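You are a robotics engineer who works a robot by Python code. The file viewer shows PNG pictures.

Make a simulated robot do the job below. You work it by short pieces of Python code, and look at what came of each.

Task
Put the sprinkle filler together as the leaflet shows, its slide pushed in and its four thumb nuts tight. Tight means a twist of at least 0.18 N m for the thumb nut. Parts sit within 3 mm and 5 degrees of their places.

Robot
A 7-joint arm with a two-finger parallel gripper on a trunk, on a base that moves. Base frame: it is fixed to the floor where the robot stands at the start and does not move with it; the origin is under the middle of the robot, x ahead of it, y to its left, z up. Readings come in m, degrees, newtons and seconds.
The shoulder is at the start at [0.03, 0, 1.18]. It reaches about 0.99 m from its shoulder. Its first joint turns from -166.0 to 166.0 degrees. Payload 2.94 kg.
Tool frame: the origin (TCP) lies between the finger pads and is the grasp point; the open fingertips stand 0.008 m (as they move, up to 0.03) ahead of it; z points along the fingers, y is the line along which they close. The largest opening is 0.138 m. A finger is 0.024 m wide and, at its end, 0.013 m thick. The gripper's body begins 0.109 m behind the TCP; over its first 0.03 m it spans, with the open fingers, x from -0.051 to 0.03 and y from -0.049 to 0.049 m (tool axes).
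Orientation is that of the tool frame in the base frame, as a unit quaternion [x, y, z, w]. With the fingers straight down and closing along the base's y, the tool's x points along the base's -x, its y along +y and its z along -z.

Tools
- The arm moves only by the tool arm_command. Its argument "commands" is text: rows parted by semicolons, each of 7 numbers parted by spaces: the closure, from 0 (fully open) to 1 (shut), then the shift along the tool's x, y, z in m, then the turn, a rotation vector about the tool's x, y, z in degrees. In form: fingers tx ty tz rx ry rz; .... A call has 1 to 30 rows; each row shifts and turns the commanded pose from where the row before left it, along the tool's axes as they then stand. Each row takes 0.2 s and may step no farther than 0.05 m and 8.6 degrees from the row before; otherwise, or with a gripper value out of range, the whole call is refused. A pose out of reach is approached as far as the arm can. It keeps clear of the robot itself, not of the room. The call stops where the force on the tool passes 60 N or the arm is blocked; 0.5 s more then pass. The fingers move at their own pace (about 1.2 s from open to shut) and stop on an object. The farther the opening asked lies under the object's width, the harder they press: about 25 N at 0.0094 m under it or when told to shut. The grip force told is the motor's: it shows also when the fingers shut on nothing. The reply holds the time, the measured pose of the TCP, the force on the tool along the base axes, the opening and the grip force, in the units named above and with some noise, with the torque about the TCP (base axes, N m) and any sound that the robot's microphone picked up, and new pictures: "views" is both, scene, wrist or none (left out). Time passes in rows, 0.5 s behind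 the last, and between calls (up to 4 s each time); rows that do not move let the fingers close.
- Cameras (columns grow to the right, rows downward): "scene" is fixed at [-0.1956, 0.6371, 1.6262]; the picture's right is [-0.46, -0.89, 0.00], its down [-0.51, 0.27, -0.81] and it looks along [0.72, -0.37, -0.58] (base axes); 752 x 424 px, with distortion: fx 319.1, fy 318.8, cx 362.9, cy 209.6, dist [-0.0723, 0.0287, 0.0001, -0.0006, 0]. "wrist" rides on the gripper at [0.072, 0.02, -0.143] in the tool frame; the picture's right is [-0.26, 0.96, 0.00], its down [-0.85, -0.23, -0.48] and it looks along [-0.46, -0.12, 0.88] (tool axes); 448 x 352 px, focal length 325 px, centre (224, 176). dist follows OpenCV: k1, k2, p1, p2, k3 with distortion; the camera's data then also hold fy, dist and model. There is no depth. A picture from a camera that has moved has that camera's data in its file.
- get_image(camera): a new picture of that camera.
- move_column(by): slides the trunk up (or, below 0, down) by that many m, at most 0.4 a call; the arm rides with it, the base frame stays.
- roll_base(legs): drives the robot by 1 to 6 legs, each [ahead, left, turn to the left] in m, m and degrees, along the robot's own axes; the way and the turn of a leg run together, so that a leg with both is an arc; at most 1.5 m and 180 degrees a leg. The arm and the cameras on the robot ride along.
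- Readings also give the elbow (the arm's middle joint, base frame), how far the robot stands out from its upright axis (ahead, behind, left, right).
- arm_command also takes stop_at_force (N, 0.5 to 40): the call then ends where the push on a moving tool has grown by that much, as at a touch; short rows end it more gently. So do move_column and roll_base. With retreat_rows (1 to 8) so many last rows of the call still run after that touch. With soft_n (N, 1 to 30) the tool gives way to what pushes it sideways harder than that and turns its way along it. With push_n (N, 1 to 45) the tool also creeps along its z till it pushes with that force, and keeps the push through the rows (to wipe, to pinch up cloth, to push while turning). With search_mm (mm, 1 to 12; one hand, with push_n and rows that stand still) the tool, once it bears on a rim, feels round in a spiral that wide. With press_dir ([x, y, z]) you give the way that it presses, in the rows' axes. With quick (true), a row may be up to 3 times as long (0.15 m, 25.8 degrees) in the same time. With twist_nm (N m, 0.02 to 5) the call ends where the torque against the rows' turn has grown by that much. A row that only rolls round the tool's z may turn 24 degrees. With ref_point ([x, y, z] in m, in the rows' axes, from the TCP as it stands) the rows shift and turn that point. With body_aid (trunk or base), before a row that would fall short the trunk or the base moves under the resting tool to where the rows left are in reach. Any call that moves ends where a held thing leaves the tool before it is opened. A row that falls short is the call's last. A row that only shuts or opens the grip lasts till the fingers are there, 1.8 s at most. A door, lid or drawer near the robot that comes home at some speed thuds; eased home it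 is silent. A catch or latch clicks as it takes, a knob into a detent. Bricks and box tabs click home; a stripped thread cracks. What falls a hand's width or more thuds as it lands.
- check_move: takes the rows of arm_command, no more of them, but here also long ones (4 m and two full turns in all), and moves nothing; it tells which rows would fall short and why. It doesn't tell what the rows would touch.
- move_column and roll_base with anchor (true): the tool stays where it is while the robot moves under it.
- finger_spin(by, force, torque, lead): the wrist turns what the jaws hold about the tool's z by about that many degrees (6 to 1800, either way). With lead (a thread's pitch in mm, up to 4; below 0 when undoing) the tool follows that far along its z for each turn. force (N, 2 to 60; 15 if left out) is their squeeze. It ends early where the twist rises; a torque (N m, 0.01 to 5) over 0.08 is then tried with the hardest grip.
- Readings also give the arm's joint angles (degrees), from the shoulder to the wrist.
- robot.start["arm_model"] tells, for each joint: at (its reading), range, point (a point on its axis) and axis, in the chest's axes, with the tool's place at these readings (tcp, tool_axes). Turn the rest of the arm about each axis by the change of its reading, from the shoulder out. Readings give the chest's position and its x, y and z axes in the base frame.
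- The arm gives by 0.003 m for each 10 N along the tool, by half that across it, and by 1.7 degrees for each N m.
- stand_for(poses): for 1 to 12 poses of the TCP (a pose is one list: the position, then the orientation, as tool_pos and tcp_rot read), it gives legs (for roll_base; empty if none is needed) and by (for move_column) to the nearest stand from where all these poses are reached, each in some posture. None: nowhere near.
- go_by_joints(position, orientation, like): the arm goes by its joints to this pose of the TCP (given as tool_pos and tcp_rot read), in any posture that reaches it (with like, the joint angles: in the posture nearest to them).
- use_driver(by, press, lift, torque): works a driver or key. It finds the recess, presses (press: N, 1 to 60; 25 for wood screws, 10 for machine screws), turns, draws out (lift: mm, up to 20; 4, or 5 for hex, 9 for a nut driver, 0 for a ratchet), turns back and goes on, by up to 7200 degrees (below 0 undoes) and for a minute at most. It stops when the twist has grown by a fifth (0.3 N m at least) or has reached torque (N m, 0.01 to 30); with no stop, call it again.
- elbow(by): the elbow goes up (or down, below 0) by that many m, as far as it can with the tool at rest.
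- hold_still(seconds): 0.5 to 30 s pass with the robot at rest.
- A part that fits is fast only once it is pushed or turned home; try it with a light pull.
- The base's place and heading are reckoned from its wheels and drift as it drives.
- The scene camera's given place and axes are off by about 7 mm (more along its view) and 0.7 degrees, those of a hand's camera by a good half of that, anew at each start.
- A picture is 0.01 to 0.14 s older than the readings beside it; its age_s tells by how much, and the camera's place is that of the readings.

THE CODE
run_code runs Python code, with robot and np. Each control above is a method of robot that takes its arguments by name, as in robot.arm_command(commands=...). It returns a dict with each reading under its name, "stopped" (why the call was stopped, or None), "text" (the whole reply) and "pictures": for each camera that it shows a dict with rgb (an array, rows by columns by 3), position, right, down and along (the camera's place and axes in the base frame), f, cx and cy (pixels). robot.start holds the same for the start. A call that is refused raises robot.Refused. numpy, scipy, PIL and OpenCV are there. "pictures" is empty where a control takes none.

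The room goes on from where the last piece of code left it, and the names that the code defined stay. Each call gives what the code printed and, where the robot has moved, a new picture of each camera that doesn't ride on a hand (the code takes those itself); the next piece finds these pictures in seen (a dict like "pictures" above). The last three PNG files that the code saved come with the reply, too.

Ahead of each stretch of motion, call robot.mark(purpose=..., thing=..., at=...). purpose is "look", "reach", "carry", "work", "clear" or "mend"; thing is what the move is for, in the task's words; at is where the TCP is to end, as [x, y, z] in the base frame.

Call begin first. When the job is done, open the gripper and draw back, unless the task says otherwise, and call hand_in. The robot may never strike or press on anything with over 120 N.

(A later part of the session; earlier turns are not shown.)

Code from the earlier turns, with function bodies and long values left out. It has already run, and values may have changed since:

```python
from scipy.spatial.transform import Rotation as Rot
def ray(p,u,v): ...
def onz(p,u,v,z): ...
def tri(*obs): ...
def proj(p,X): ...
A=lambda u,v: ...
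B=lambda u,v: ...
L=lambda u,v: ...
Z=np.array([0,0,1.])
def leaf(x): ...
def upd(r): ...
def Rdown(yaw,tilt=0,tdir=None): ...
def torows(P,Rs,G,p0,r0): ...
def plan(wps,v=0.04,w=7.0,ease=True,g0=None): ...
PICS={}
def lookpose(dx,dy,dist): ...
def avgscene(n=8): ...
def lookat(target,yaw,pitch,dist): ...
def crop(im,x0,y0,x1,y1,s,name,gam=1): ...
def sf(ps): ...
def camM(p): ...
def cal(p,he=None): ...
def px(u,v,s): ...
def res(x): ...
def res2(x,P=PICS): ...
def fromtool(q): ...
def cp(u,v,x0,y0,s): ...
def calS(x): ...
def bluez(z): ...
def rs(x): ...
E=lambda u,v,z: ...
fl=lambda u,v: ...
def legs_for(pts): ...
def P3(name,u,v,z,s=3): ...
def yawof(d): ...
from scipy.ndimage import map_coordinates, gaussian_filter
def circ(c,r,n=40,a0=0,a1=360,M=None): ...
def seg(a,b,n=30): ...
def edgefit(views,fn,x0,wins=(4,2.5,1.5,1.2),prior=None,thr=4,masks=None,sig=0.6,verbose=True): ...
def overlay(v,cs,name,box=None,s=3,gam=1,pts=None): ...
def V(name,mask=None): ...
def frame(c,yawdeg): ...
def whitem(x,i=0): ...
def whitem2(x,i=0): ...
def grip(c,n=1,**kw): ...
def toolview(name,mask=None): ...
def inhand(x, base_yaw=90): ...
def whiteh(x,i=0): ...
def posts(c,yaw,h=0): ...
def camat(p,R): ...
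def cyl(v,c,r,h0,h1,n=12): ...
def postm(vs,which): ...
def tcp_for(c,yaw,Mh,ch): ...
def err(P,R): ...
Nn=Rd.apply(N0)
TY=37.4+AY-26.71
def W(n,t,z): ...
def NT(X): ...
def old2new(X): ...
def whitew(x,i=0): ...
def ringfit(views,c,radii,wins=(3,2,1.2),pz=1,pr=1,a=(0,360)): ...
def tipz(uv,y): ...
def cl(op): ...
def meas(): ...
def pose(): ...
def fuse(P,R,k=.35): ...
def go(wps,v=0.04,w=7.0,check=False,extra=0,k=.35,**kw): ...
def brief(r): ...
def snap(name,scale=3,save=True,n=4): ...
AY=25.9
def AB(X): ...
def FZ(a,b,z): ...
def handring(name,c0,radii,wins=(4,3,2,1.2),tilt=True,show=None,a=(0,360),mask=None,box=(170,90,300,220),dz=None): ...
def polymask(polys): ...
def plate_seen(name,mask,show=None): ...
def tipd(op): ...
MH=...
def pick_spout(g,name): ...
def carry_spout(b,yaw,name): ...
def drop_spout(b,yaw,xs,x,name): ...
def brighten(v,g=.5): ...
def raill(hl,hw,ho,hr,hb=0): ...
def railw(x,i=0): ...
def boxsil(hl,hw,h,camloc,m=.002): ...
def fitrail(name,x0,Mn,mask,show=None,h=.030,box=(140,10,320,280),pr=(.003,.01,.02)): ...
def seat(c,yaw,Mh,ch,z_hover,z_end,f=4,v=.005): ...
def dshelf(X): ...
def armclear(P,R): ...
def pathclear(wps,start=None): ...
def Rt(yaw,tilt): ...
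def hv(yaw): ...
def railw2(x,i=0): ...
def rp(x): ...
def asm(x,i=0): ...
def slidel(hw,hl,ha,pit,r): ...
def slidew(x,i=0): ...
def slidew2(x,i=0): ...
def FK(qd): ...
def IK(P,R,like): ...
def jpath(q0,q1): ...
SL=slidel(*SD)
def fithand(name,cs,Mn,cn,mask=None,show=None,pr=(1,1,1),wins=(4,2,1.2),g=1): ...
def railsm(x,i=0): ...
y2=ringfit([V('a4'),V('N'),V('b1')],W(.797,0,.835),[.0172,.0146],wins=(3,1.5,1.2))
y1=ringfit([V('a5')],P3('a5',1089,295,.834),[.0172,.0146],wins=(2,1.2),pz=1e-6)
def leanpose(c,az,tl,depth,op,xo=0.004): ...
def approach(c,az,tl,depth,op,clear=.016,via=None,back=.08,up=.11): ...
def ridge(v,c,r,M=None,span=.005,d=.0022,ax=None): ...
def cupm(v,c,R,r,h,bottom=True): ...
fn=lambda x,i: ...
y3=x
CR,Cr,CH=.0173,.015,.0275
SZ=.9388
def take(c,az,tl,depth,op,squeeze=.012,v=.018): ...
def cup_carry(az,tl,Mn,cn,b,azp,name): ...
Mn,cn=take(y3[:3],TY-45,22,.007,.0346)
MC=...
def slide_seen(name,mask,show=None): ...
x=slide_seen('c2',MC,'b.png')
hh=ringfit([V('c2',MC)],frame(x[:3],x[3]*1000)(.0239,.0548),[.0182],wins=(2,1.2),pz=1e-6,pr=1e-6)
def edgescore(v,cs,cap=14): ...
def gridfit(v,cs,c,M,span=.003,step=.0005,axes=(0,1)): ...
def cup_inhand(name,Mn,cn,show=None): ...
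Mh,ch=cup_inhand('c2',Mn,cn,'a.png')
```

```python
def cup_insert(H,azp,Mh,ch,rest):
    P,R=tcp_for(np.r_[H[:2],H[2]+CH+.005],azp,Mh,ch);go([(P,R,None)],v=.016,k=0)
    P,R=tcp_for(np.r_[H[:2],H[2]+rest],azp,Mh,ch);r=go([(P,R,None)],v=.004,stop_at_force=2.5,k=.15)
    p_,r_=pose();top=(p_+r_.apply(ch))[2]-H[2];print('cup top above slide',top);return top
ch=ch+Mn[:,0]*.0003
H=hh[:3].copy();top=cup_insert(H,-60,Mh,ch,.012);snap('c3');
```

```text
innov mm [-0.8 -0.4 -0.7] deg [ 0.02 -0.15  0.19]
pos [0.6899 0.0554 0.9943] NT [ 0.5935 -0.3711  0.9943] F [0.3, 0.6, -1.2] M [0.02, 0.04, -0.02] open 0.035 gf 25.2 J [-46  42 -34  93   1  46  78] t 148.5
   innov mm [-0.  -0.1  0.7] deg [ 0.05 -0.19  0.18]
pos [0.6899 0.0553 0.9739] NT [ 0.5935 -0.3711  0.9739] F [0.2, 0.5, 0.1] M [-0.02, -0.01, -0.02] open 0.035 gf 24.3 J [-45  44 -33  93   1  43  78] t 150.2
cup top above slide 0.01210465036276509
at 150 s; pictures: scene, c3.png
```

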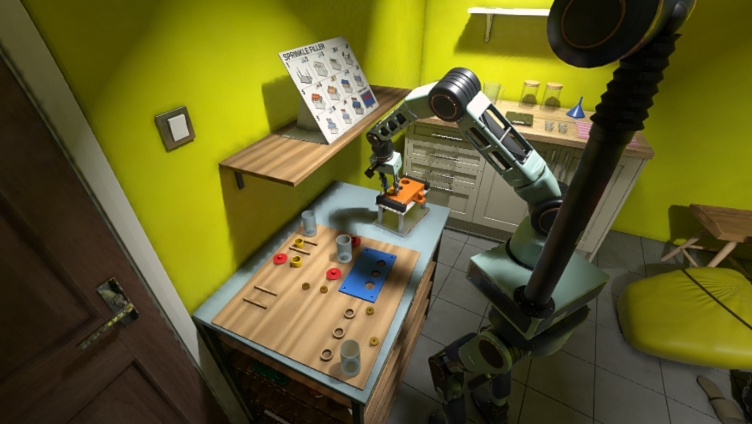

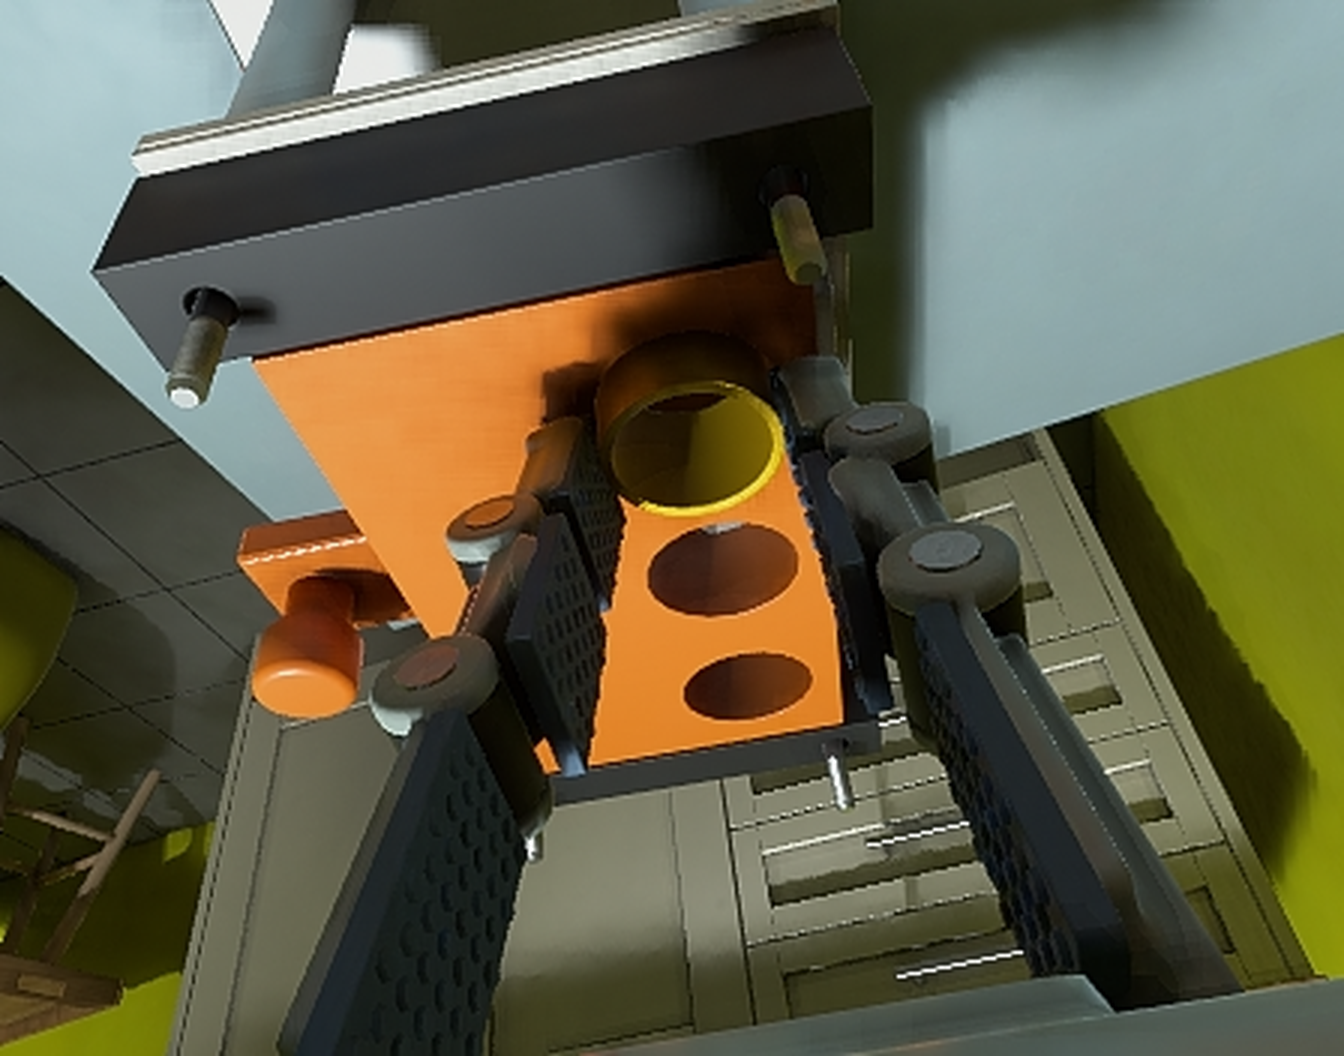

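```python
def letgo(thing,op,up=.045,name=None):
    p_,r_=pose();robot.mark(purpose='clear',thing=thing,at=(p_+Z*up).tolist());grip(cl(op));go([(p_+Z*up,r_,None)],v=.03)
    if name:snap(name)
letgo('yellow cup',.05,name='c4')
wps,Pg=approach(np.r_[y2[:2],.834],TY-40,34,.007,.0346,via=[(W(.565,-.17,1.02),Rt(-32,28),None)]);go(wps,check=True)
robot.mark(purpose='reach',thing='yellow cup',at=Pg.tolist())
go(wps,v=.036,w=6.5);snap('c5',n=6)
def cup_on_board(name,c0,show=None):
    v=brighten(V(name,MH),.7);cs=[q-c0 for q in cupm(v,c0,CR,Cr,CH)];c=gridfit(v,cs,c0,np.eye(3),span=.005)
    if show:overlay(v,[c+q for q in cs],show,box=(180,60,290,190),s=6)
    print('cup at',NT(c),'moved',(c-c0)*1000);return c
c=cup_on_board('c5',np.r_[y2[:2],.834],'a.png')
```

```text
pos [0.6899 0.0553 0.9739] NT [ 0.5935 -0.3711  0.9739] F [0.4, -0.2, 1.0] M [-0.01, -0.01, -0.02] open 0.0501 gf 0.1 J [-45  44 -33  93   1  43  78] t 151.0
  > mean force: [0.07, 0.07, -0.12]
   innov mm [-0.3 -0.5 -1.1] deg [ 0.04 -0.19  0.22]
pos [0.6898 0.0552 1.0185] NT [ 0.5933 -0.3712  1.0185] F [0.4, 0.2, 0.2] M [0.01, -0.01, -0.01] open 0.0501 gf 0.1 J [-46  40 -34  92   0  48  78] t 151.9
forearm, hand axis, camera, reach
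 [[0.1173 0.0966 0.083  0.5436]
 [0.1415 0.1116 0.1714 0.5651]
 [0.0933 0.0974 0.2048 0.6202]]
17 every row is in reach
   innov mm [ 0.3  0.4 -1.7] deg [-0.25  0.24 -0.04]
pos [0.6009 0.4775 0.8857] NT [0.7736 0.021  0.8857] F [0.1, 0.3, 0.3] M [-0.02, -0.02, 0.0] open 0.0501 gf 0.1 J [-74  65 -23  70 -18  36  81] t 156.0
cup at [ 0.8005 -0.0017  0.834 ] moved [1.75 0.   0.  ]
at 156 s; pictures: scene, c4.png, c5.png, a.png
```

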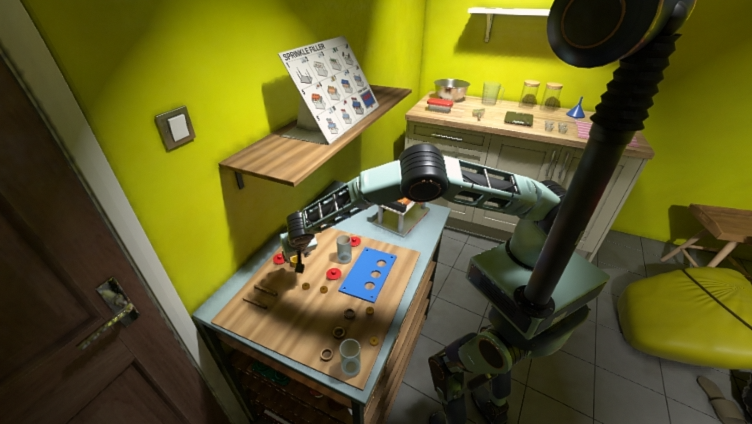

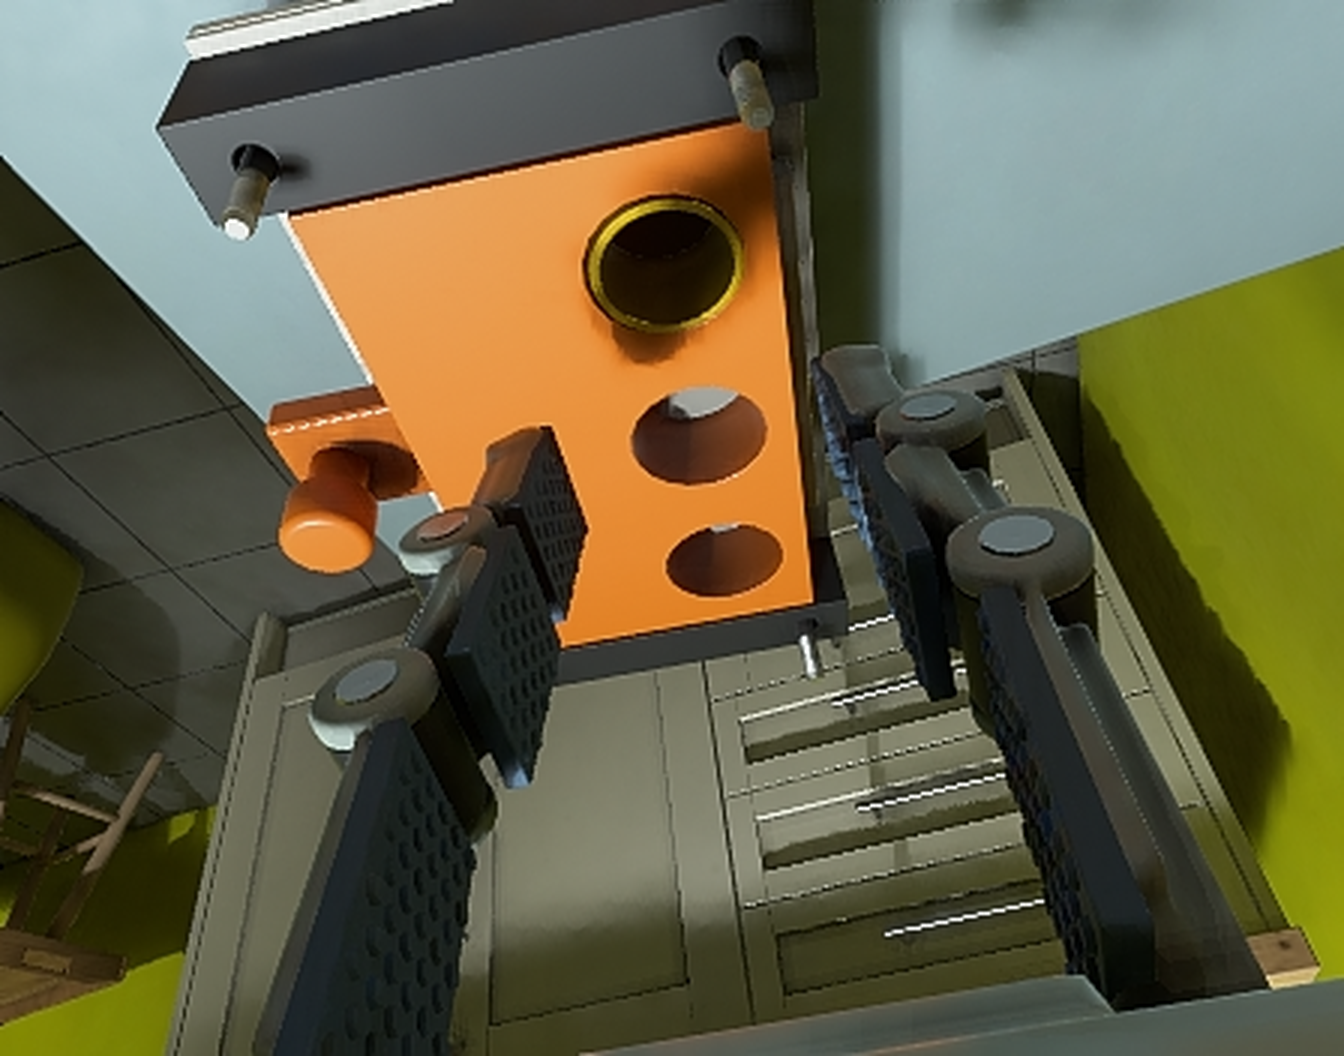

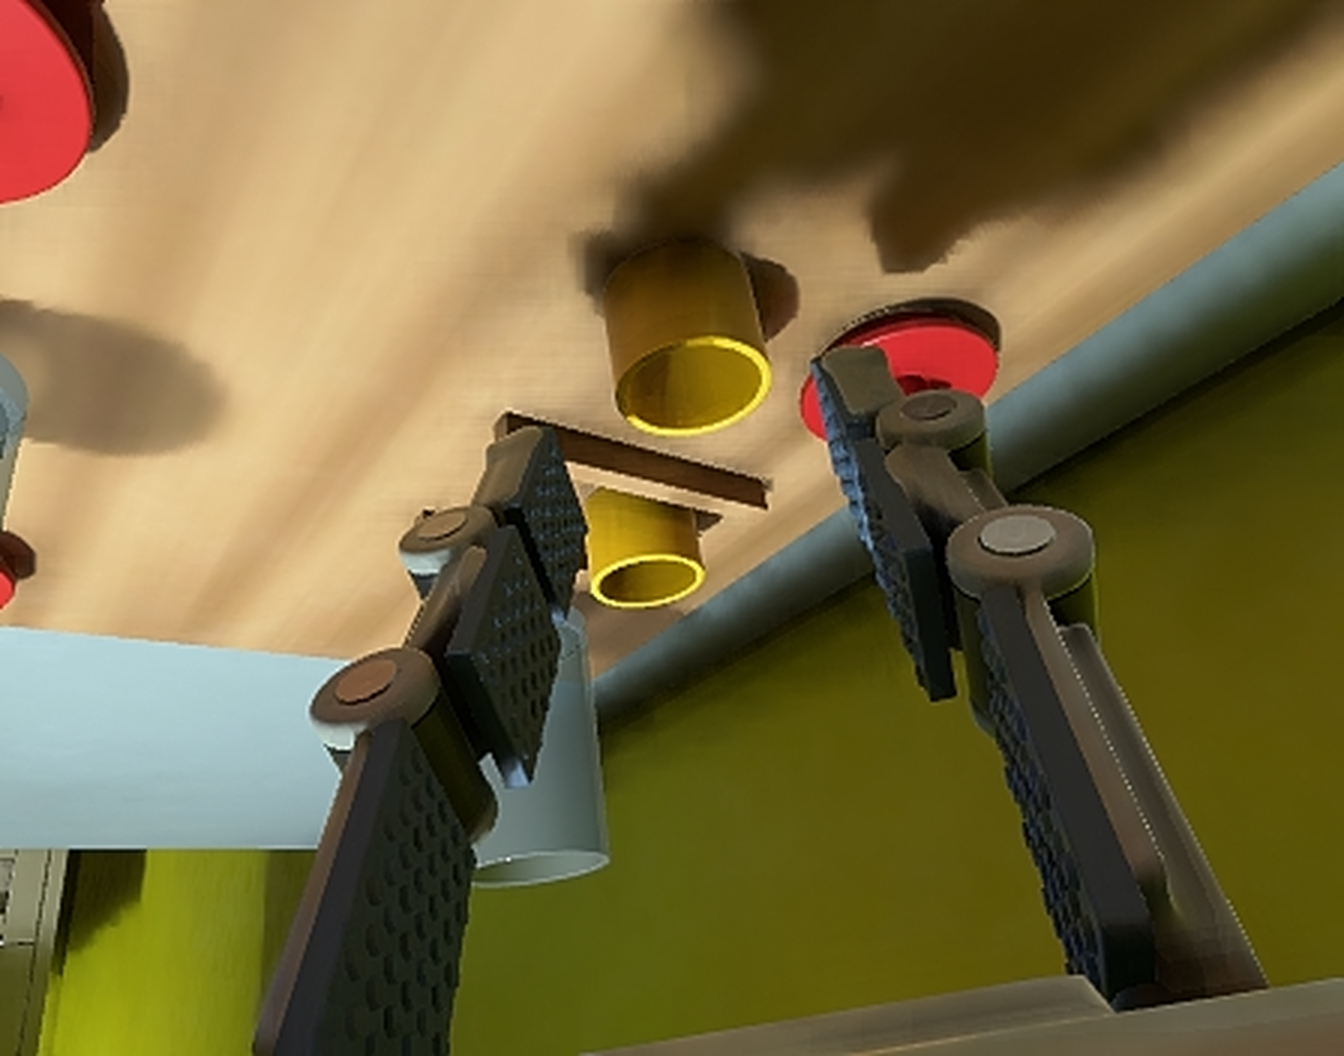

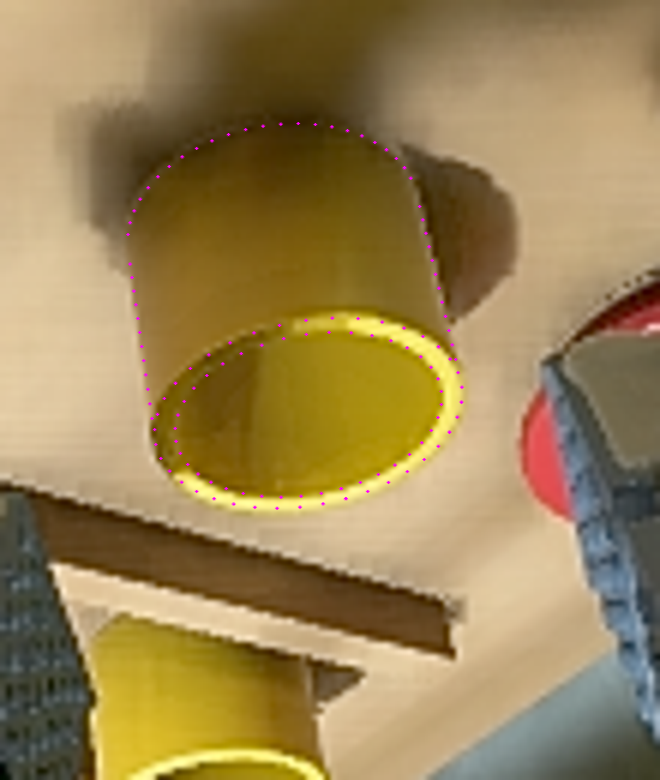

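```python
Mn,cn=take(c,TY-40,34,.007,.0346)
cup_carry(TY-40,34,Mn,cn,0,-48,'c6')
Mh,ch=cup_inhand('c6',Mn,cn,'a.png');x=slide_seen('c6',MC,'b.png')
```

```text
innov mm [-0.2 -0.5 -0.4] deg [ 0.1   0.05 -0.18]
pos [0.6225 0.4761 0.8542] NT [0.79   0.007  0.8542] F [0.3, 0.5, 0.4] M [0.01, 0.02, 0.01] open 0.0501 gf 0.0 J [-72  69 -23  66 -17  34  81] t 157.0
pos [0.6225 0.4761 0.8542] NT [0.79   0.007  0.8542] F [-0.6, 0.7, 0.2] M [0.01, 0.0, -0.02] open 0.0338 gf 25.0 J [-72  69 -23  66 -17  34  81] t 157.7
  > mean force: [-0.05, -0.02, 0.0]
forearm, hand axis, camera, reach
 [[0.0774 0.084  0.2191 0.6347]
 [0.0774 0.084  0.2041 0.6303]
 [0.1514 0.1206 0.1874 0.5613]
 [0.131  0.1154 0.1225 0.5009]
 [0.131  0.1154 0.1225 0.5027]]
   innov mm [ 0.  -0.7  0.4] deg [-0.03  0.27  0.1 ]
pos [0.7075 0.0105 1.0186] NT [ 0.5809 -0.4175  1.0186] F [-0.6, 0.0, 0.2] M [-0.02, 0.04, -0.02] open 0.0338 gf 25.3 J [-51  39 -40 101 -13  33  77] t 162.3
grid [-0.875 -0.625 -0.   ] cup shift [-1.5244 -0.5158  0.4917] turn [ 0.4484 -0.2494 -0.1428]
slide seen [ 0.0026 -0.0001  0.9391] 25.559950952938944
at 162 s; pictures: scene, c6.png, a.png, b.png
```

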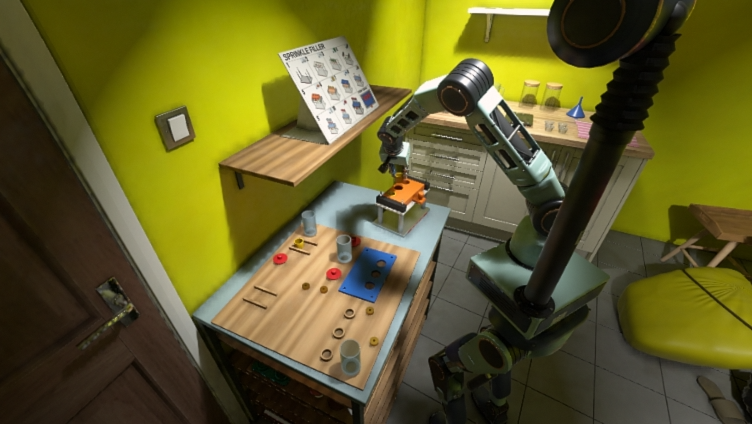

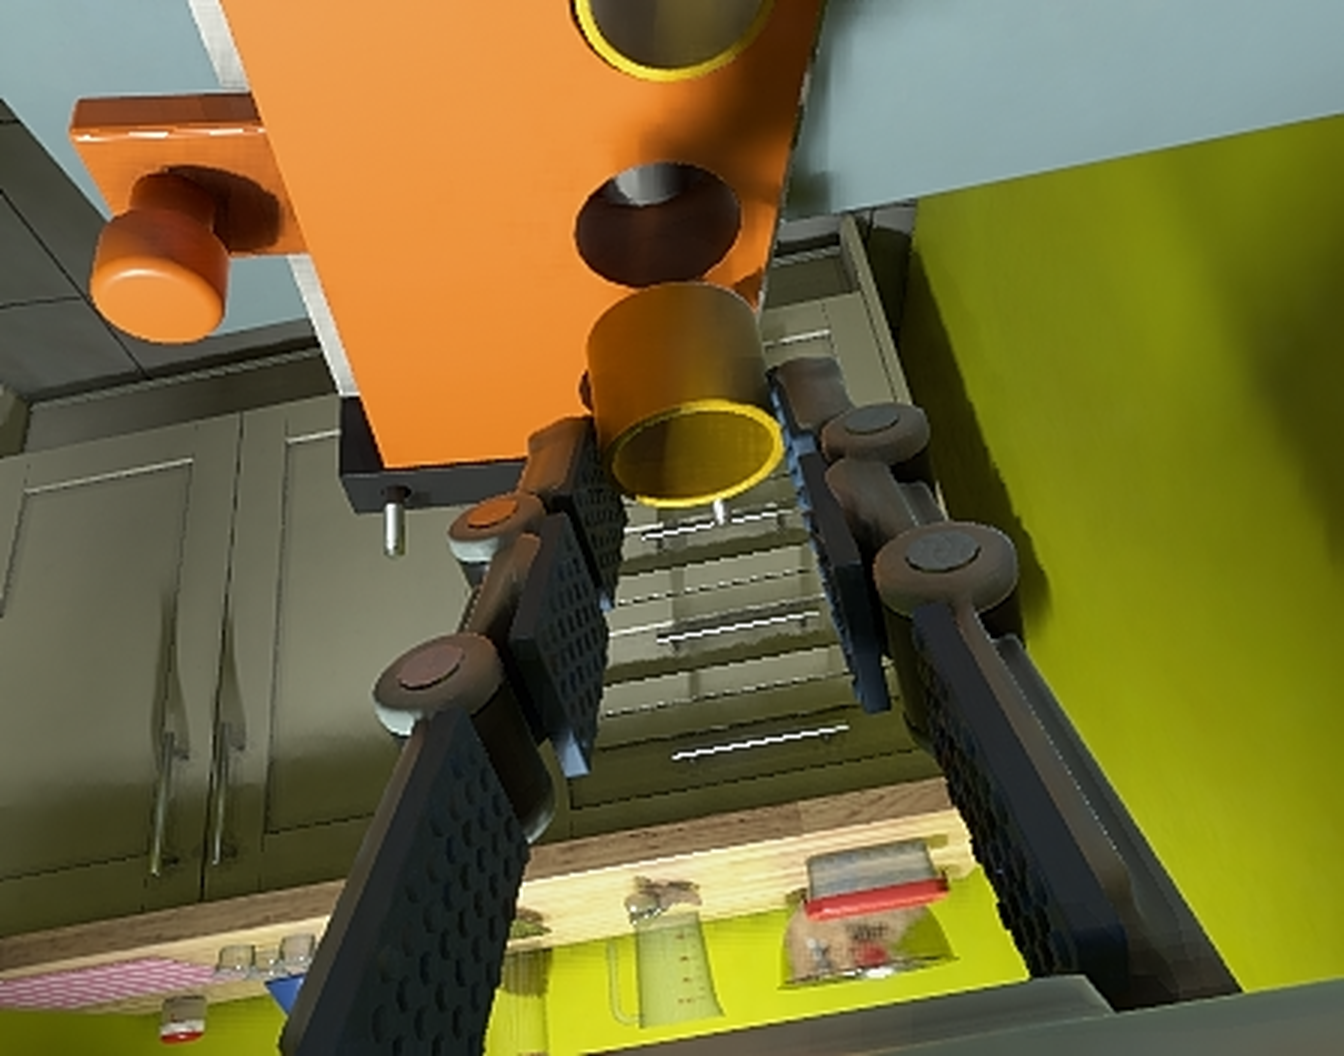

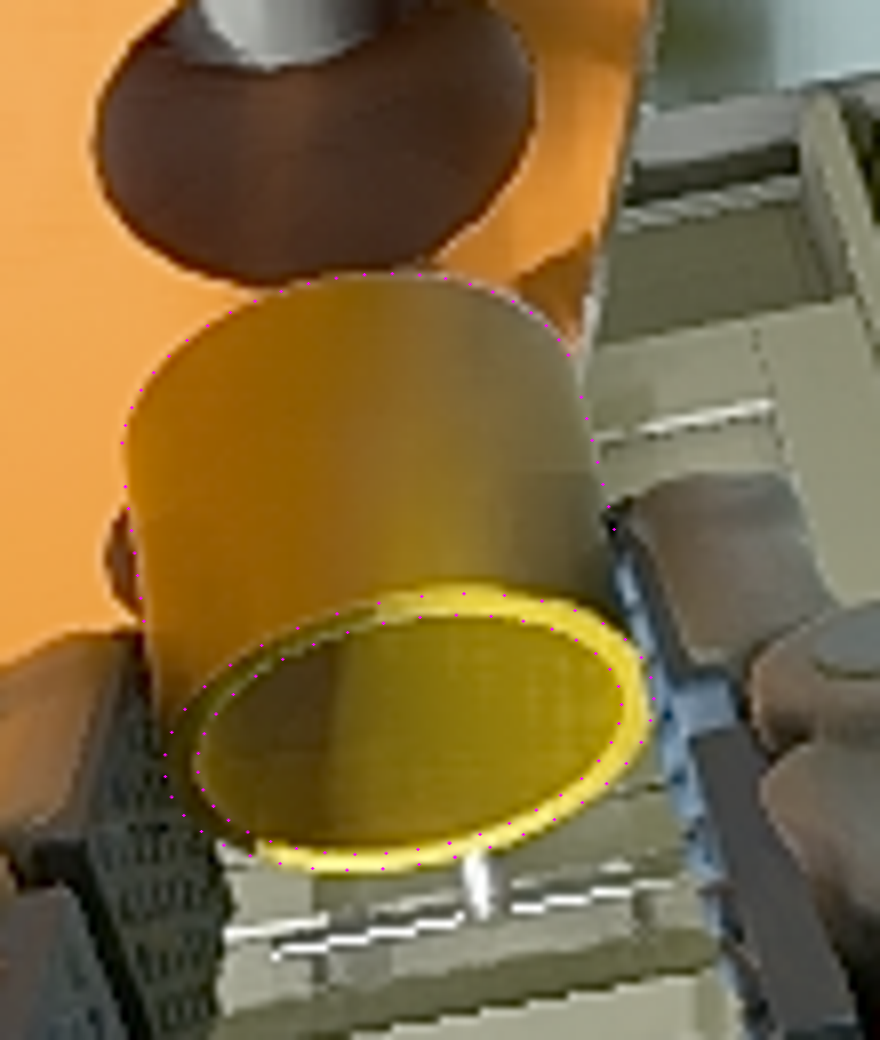

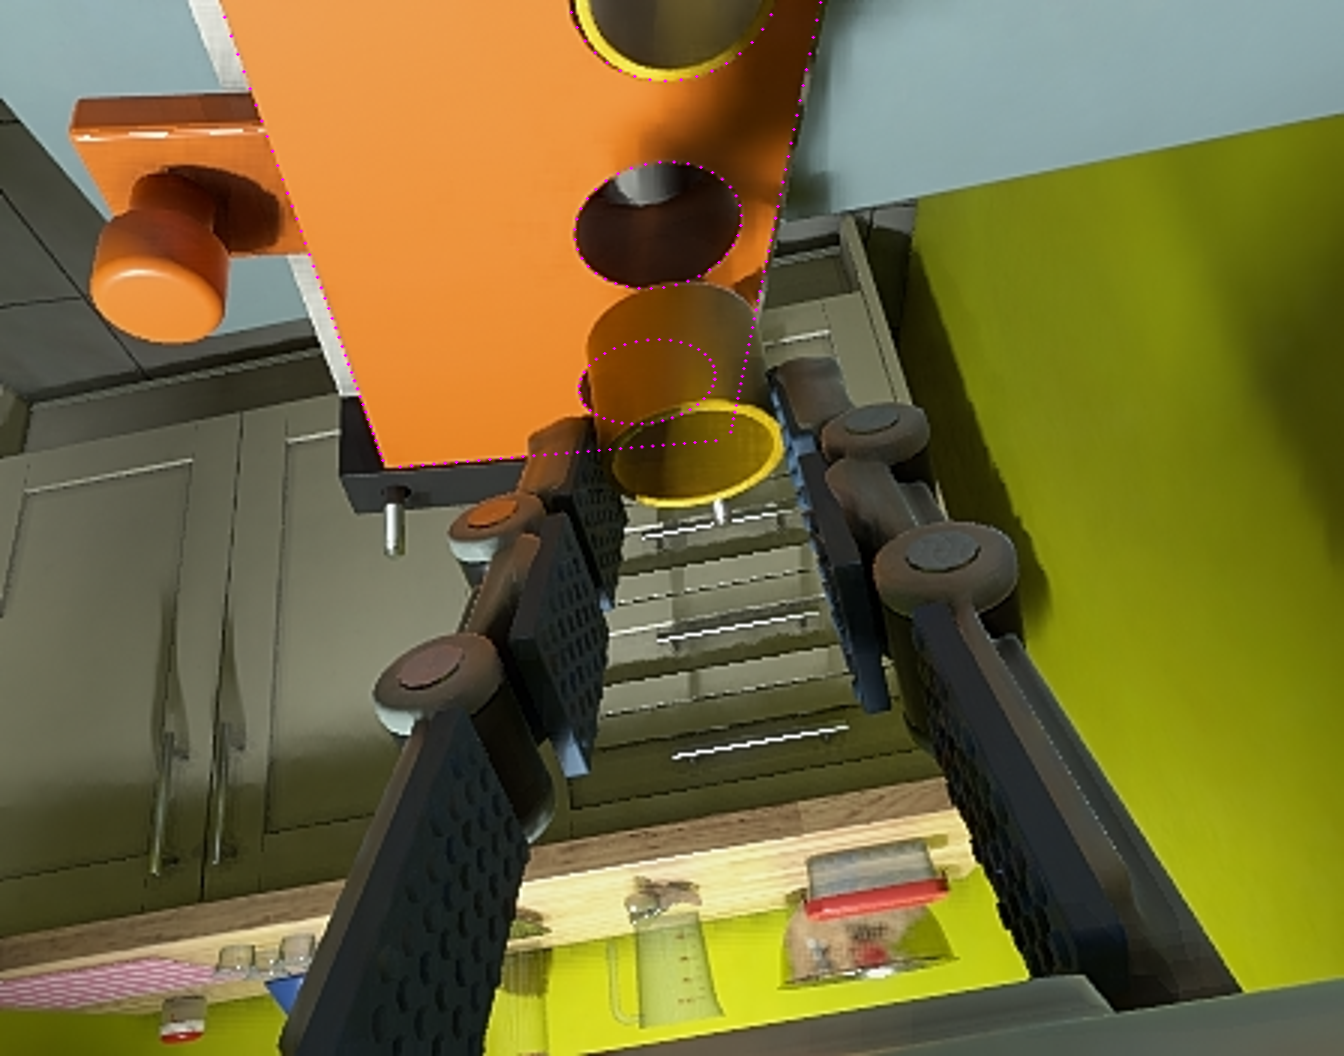

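```python
H=frame(x[:3],x[3]*1000)(.0239,0);ch=ch+Mn[:,0]*.0003
top=cup_insert(H,-48,Mh,ch,.0135)
assert top<.017
letgo('yellow cup',.05,name='c7')
wps,Pg=approach(np.r_[y1[:2],.834],TY-25,40,.007,.0346,via=[(W(.575,-.2,1.02),Rt(-25,36),None),(W(.64,-.05,1.0),Rt(0,40),None)],up=.095);go(wps,check=True)
```

```text
innov mm [-0.2  0.3  0.8] deg [-0.19  0.13 -0.06]
pos [0.7092 0.0101 0.9913] NT [ 0.582  -0.4189  0.9913] F [0.4, -0.4, 0.2] M [0.02, -0.03, -0.03] open 0.0338 gf 25.2 J [-50  42 -39 102 -12  30  78] t 163.2
   innov mm [ 0.8 -0.3 -0. ] deg [-0.14  0.06 -0.  ]
pos [0.7093 0.01   0.988 ] NT [ 0.5821 -0.419   0.988 ] F [-0.7, 0.6, 1.6] M [0.02, -0.01, -0.01] open 0.0338 gf 24.7 J [-50  43 -39 102 -12  29  79] t 164.4
  > stopped in row 4: the force on the tool changed by as much as was asked; the commanded pose now lies on the row's line, as far along as the tool got
cup top above slide 0.02919989269522505
Traceback (most recent call last):
  File "code80", line 4, in <module>
    assert top<.017
           ^^^^^^^^
AssertionError
at 164 s; pictures: scene
```

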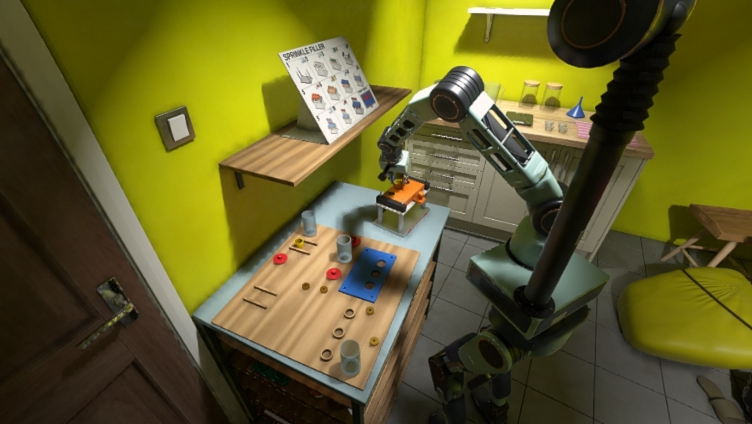

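```python
snap('c7',n=8,save=False);crop(PICS['c7']['rgb'],180,75,290,185,10,'a.png',.7)
x=slide_seen('c7',polymask([[(270,1056),(365,680),(440,520),(520,420),(580,410),(580,300),(680,265),(770,300),(780,360),(845,350),(940,420),(1030,560),(1250,1000),(1344,980),(1344,1056),(520,1056),(600,700),(635,520),(780,500),(860,720),(1080,980),(520,1056)]]),'b.png')
Mh2,ch2=cup_inhand('c7',Mn,cn)
p_,r_=pose();print('cup bottom',AB(p_+r_.apply(ch2-Mh2[:,2]*CH)),'hole',AB(frame(x[:3],x[3]*1000)(.0239,0)))
```

```text
slide seen [0.0018 0.0009 0.9403] 25.677225261127898
grid [-0.875 -0.5   -0.   ] cup shift [-2.0563 -0.3965  0.8648] turn [ 0.3789  0.0534 -0.1357]
cup bottom [0.0265 0.0007 0.9411] hole [0.0257 0.0008 0.9403]
at 164 s; pictures: a.png, b.png
```

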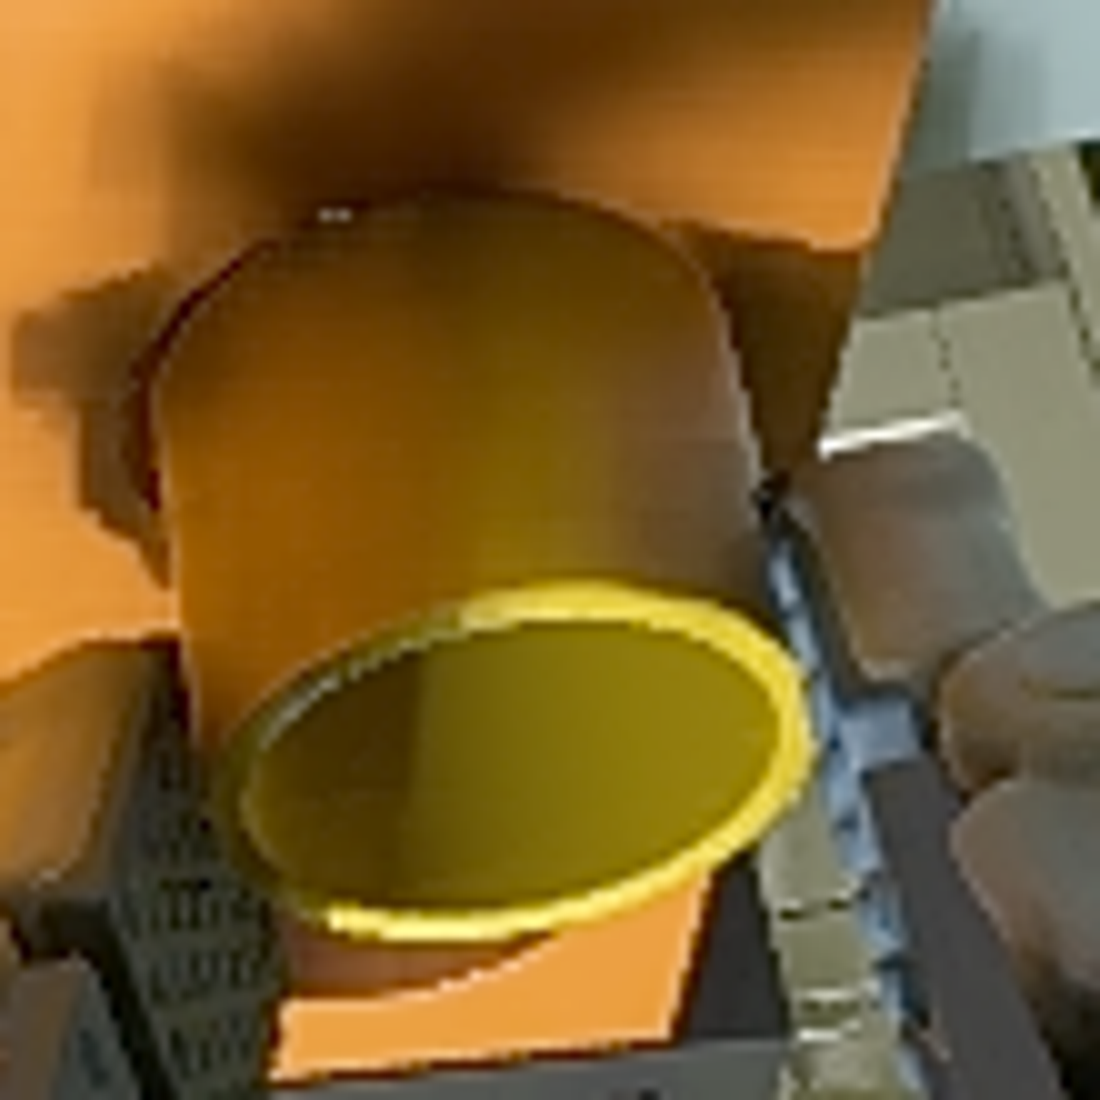

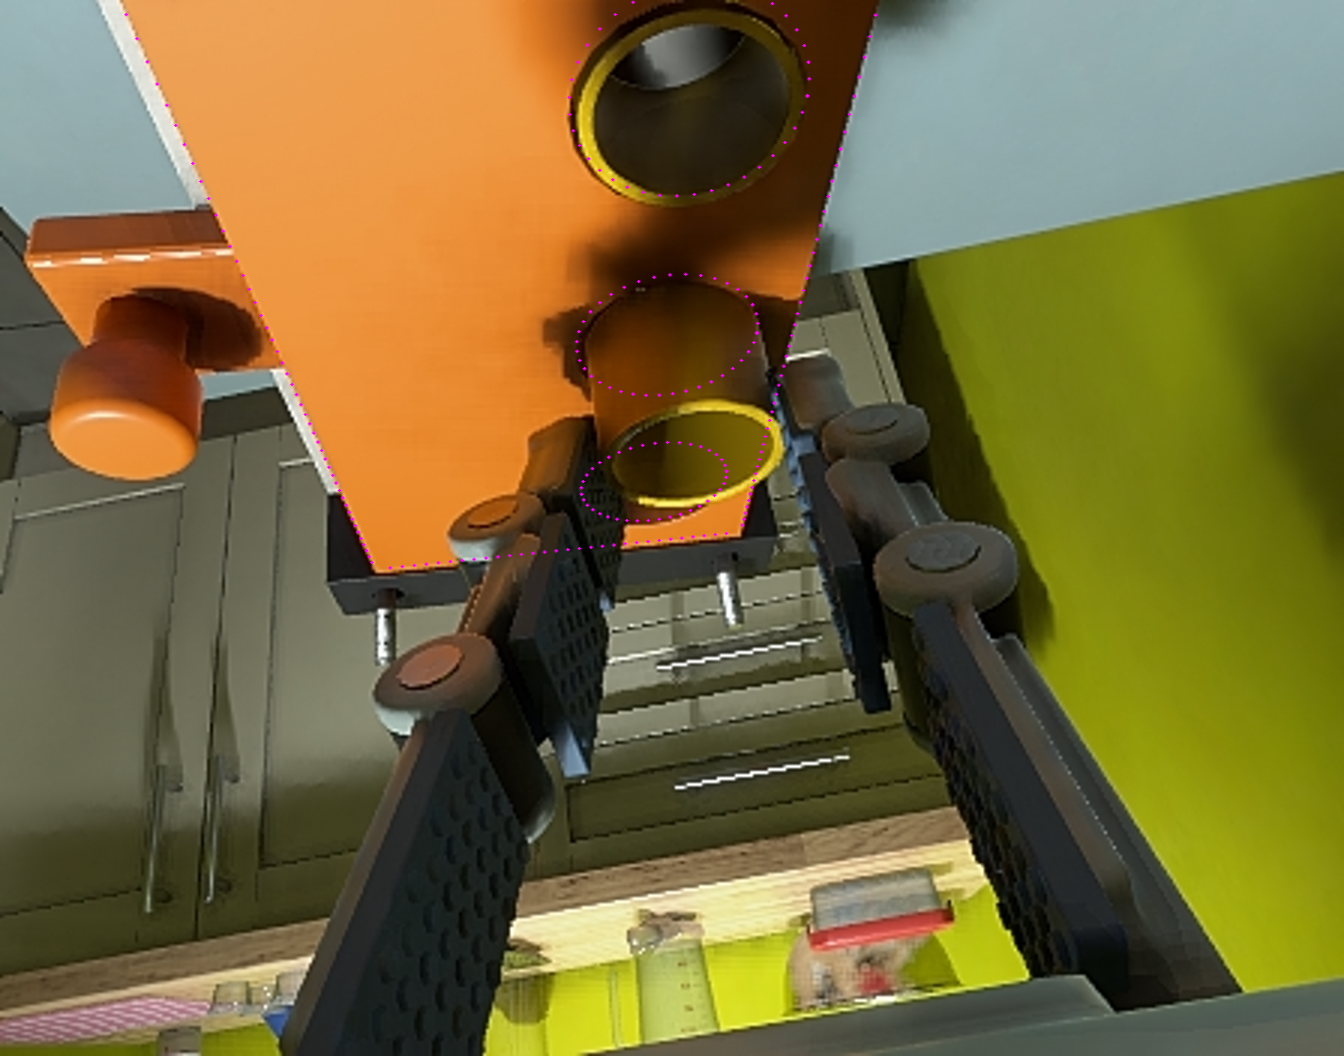

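```python
p_,r_=pose();d=hv(AY)*-.0010+hv(AY+90)*.0004
robot.mark(purpose='mend',thing='yellow cup',at=(p_+d-Z*.0155).tolist())
go([(p_+d+Z*.0015,r_,None)],v=.004,k=0)
r=go([(p_+d-Z*.0145,r_,None)],v=.004,stop_at_force=2.5,k=.15)
p_,r_=pose();print((p_+r_.apply(ch))[2]-H[2])
```

```text
innov mm [-0.1 -0.4 -1.5] deg [-0.14  0.07 -0.01]
pos [0.7082 0.01   0.9895] NT [ 0.5812 -0.4184  0.9895] F [0.5, -0.4, -0.6] M [0.06, -0.04, 0.02] open 0.0338 gf 24.6 J [-50  43 -39 102 -12  29  79] t 164.9
   innov mm [-0.4 -0.1 -0. ] deg [-0.12  0.14 -0.01]
pos [0.7082 0.0099 0.9864] NT [ 0.5811 -0.4184  0.9864] F [0.1, 0.1, 0.6] M [0.0, 0.03, 0.0] open 0.0338 gf 24.8 J [-50  43 -39 102 -12  29  79] t 166.0
  > stopped in row 3: the force on the tool changed by as much as was asked; the commanded pose now lies on the row's line, as far along as the tool got
0.027593677896757374
at 166 s; pictures: scene
```

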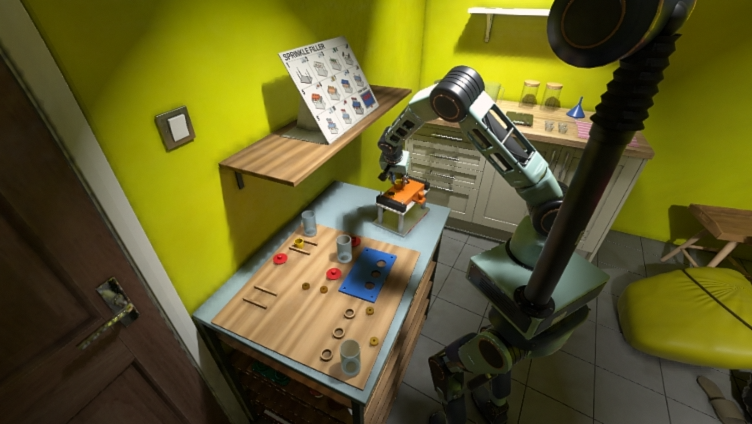

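```python
snap('c8',n=16,save=False)
MC2=polymask([[(270,1056),(365,680),(440,520),(520,420),(570,410),(570,300),(680,260),(775,300),(780,360),(845,350),(940,420),(1030,560),(1250,1000),(1344,980),(1344,1056),(520,1056),(600,700),(635,520),(780,500),(860,720),(1080,980),(520,1056)]])
x=slide_seen('c8',MC2)
Mh2,ch2=cup_inhand('c8',Mn,cn)
p_,r_=pose();print('cup bottom',AB(p_+r_.apply(ch2-Mh2[:,2]*CH)),'hole',AB(frame(x[:3],x[3]*1000)(.0239,0)))
crop(PICS['c8']['rgb'],185,82,265,142,16,'a.png',.55);crop(PICS['c7']['rgb'],185,82,265,142,16,'b.png',.55)
for c,nm in(((386,655),'FR'),((733,622),'BR')):print(nm,AB(P3('c7',*c,.9606)))
```

```text
slide seen [ 0.0021 -0.0011  0.9388] 25.696148563385563
grid [-0.75  -0.375 -0.   ] cup shift [-1.8043 -0.3859  0.6908] turn [ 0.2732  0.0367 -0.1195]
cup bottom [0.0255 0.0008 0.9394] hole [ 0.026  -0.0012  0.9388]
FR [-0.0475 -0.0947  0.9606]
BR [ 0.0473 -0.0996  0.9606]
at 166 s; pictures: a.png, b.png
```

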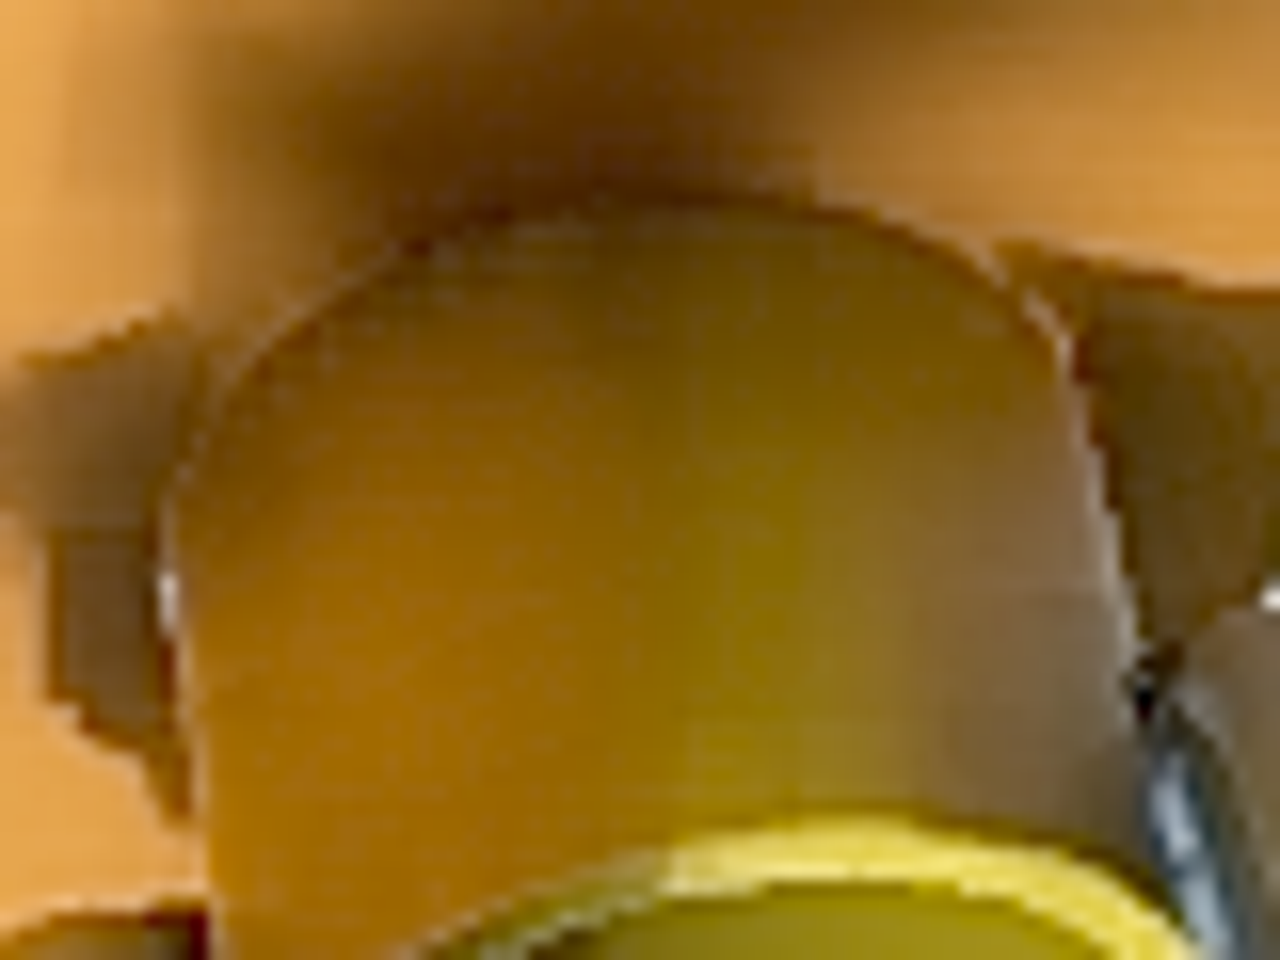

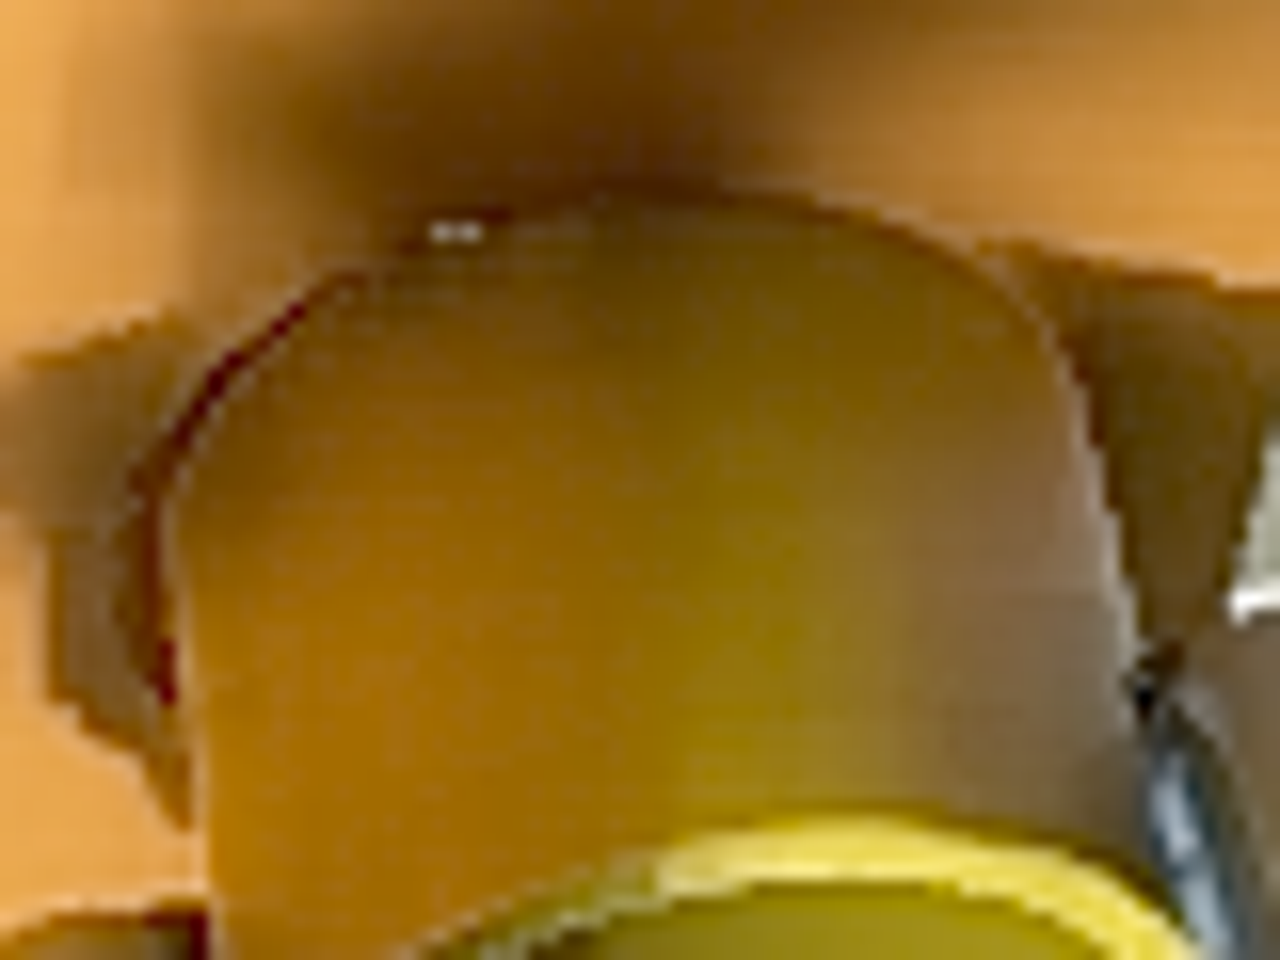

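```python
def slide_in_tool(name,mask,zfix=None):
    v=toolview(name,mask);p_,r_=pose();c0=r_.inv().apply(frame(x[:3],x[3]*1000)(.0239,0)-p_);M0=r_.as_matrix().T@Rot.from_euler('z',x[3]*1000,degrees=True).as_matrix()
    cs=[q-[.0239,0,0] for q in SL]
    def fn(y,i=0):
        M=M0@Rot.from_rotvec(y[3:6]).as_matrix();return [c0+M0@y[:3]+q@M.T for q in cs]
    y=edgefit([v],fn,np.zeros(6),wins=(3,1.5,1.2,1.2),prior=[1,1,1 if zfix is None else 1e-6,.001,.001,.002]);return c0+M0@y[:3],M0
for nm in('c7','c8'):
    c_,M0=slide_in_tool(nm,MC2);cb=ch2-Mh2[:,2]*CH;print(nm,'cup foot minus hole (a,b,z) mm',M0.T@(cb-c_)*1000)
    v=brighten(toolview(nm),.55);overlay(v,[circ(c_,.0182,90,M=M0),circ(cb,CR,30,M=M0)],nm+'.png',box=(185,82,265,142),s=14)
```

```text
fit [-0.0015  0.0001 -0.0001 -0.0009  0.0001 -0.0004] n [122] med 0.16
c7 cup foot minus hole (a,b,z) mm [0.933  1.9197 0.6649]
fit [-0.     -0.      0.     -0.0014 -0.0004 -0.    ] n [123] med 0.15
c8 cup foot minus hole (a,b,z) mm [-0.5559  2.074   0.5832]
at 166 s; pictures: c7.png, c8.png
```

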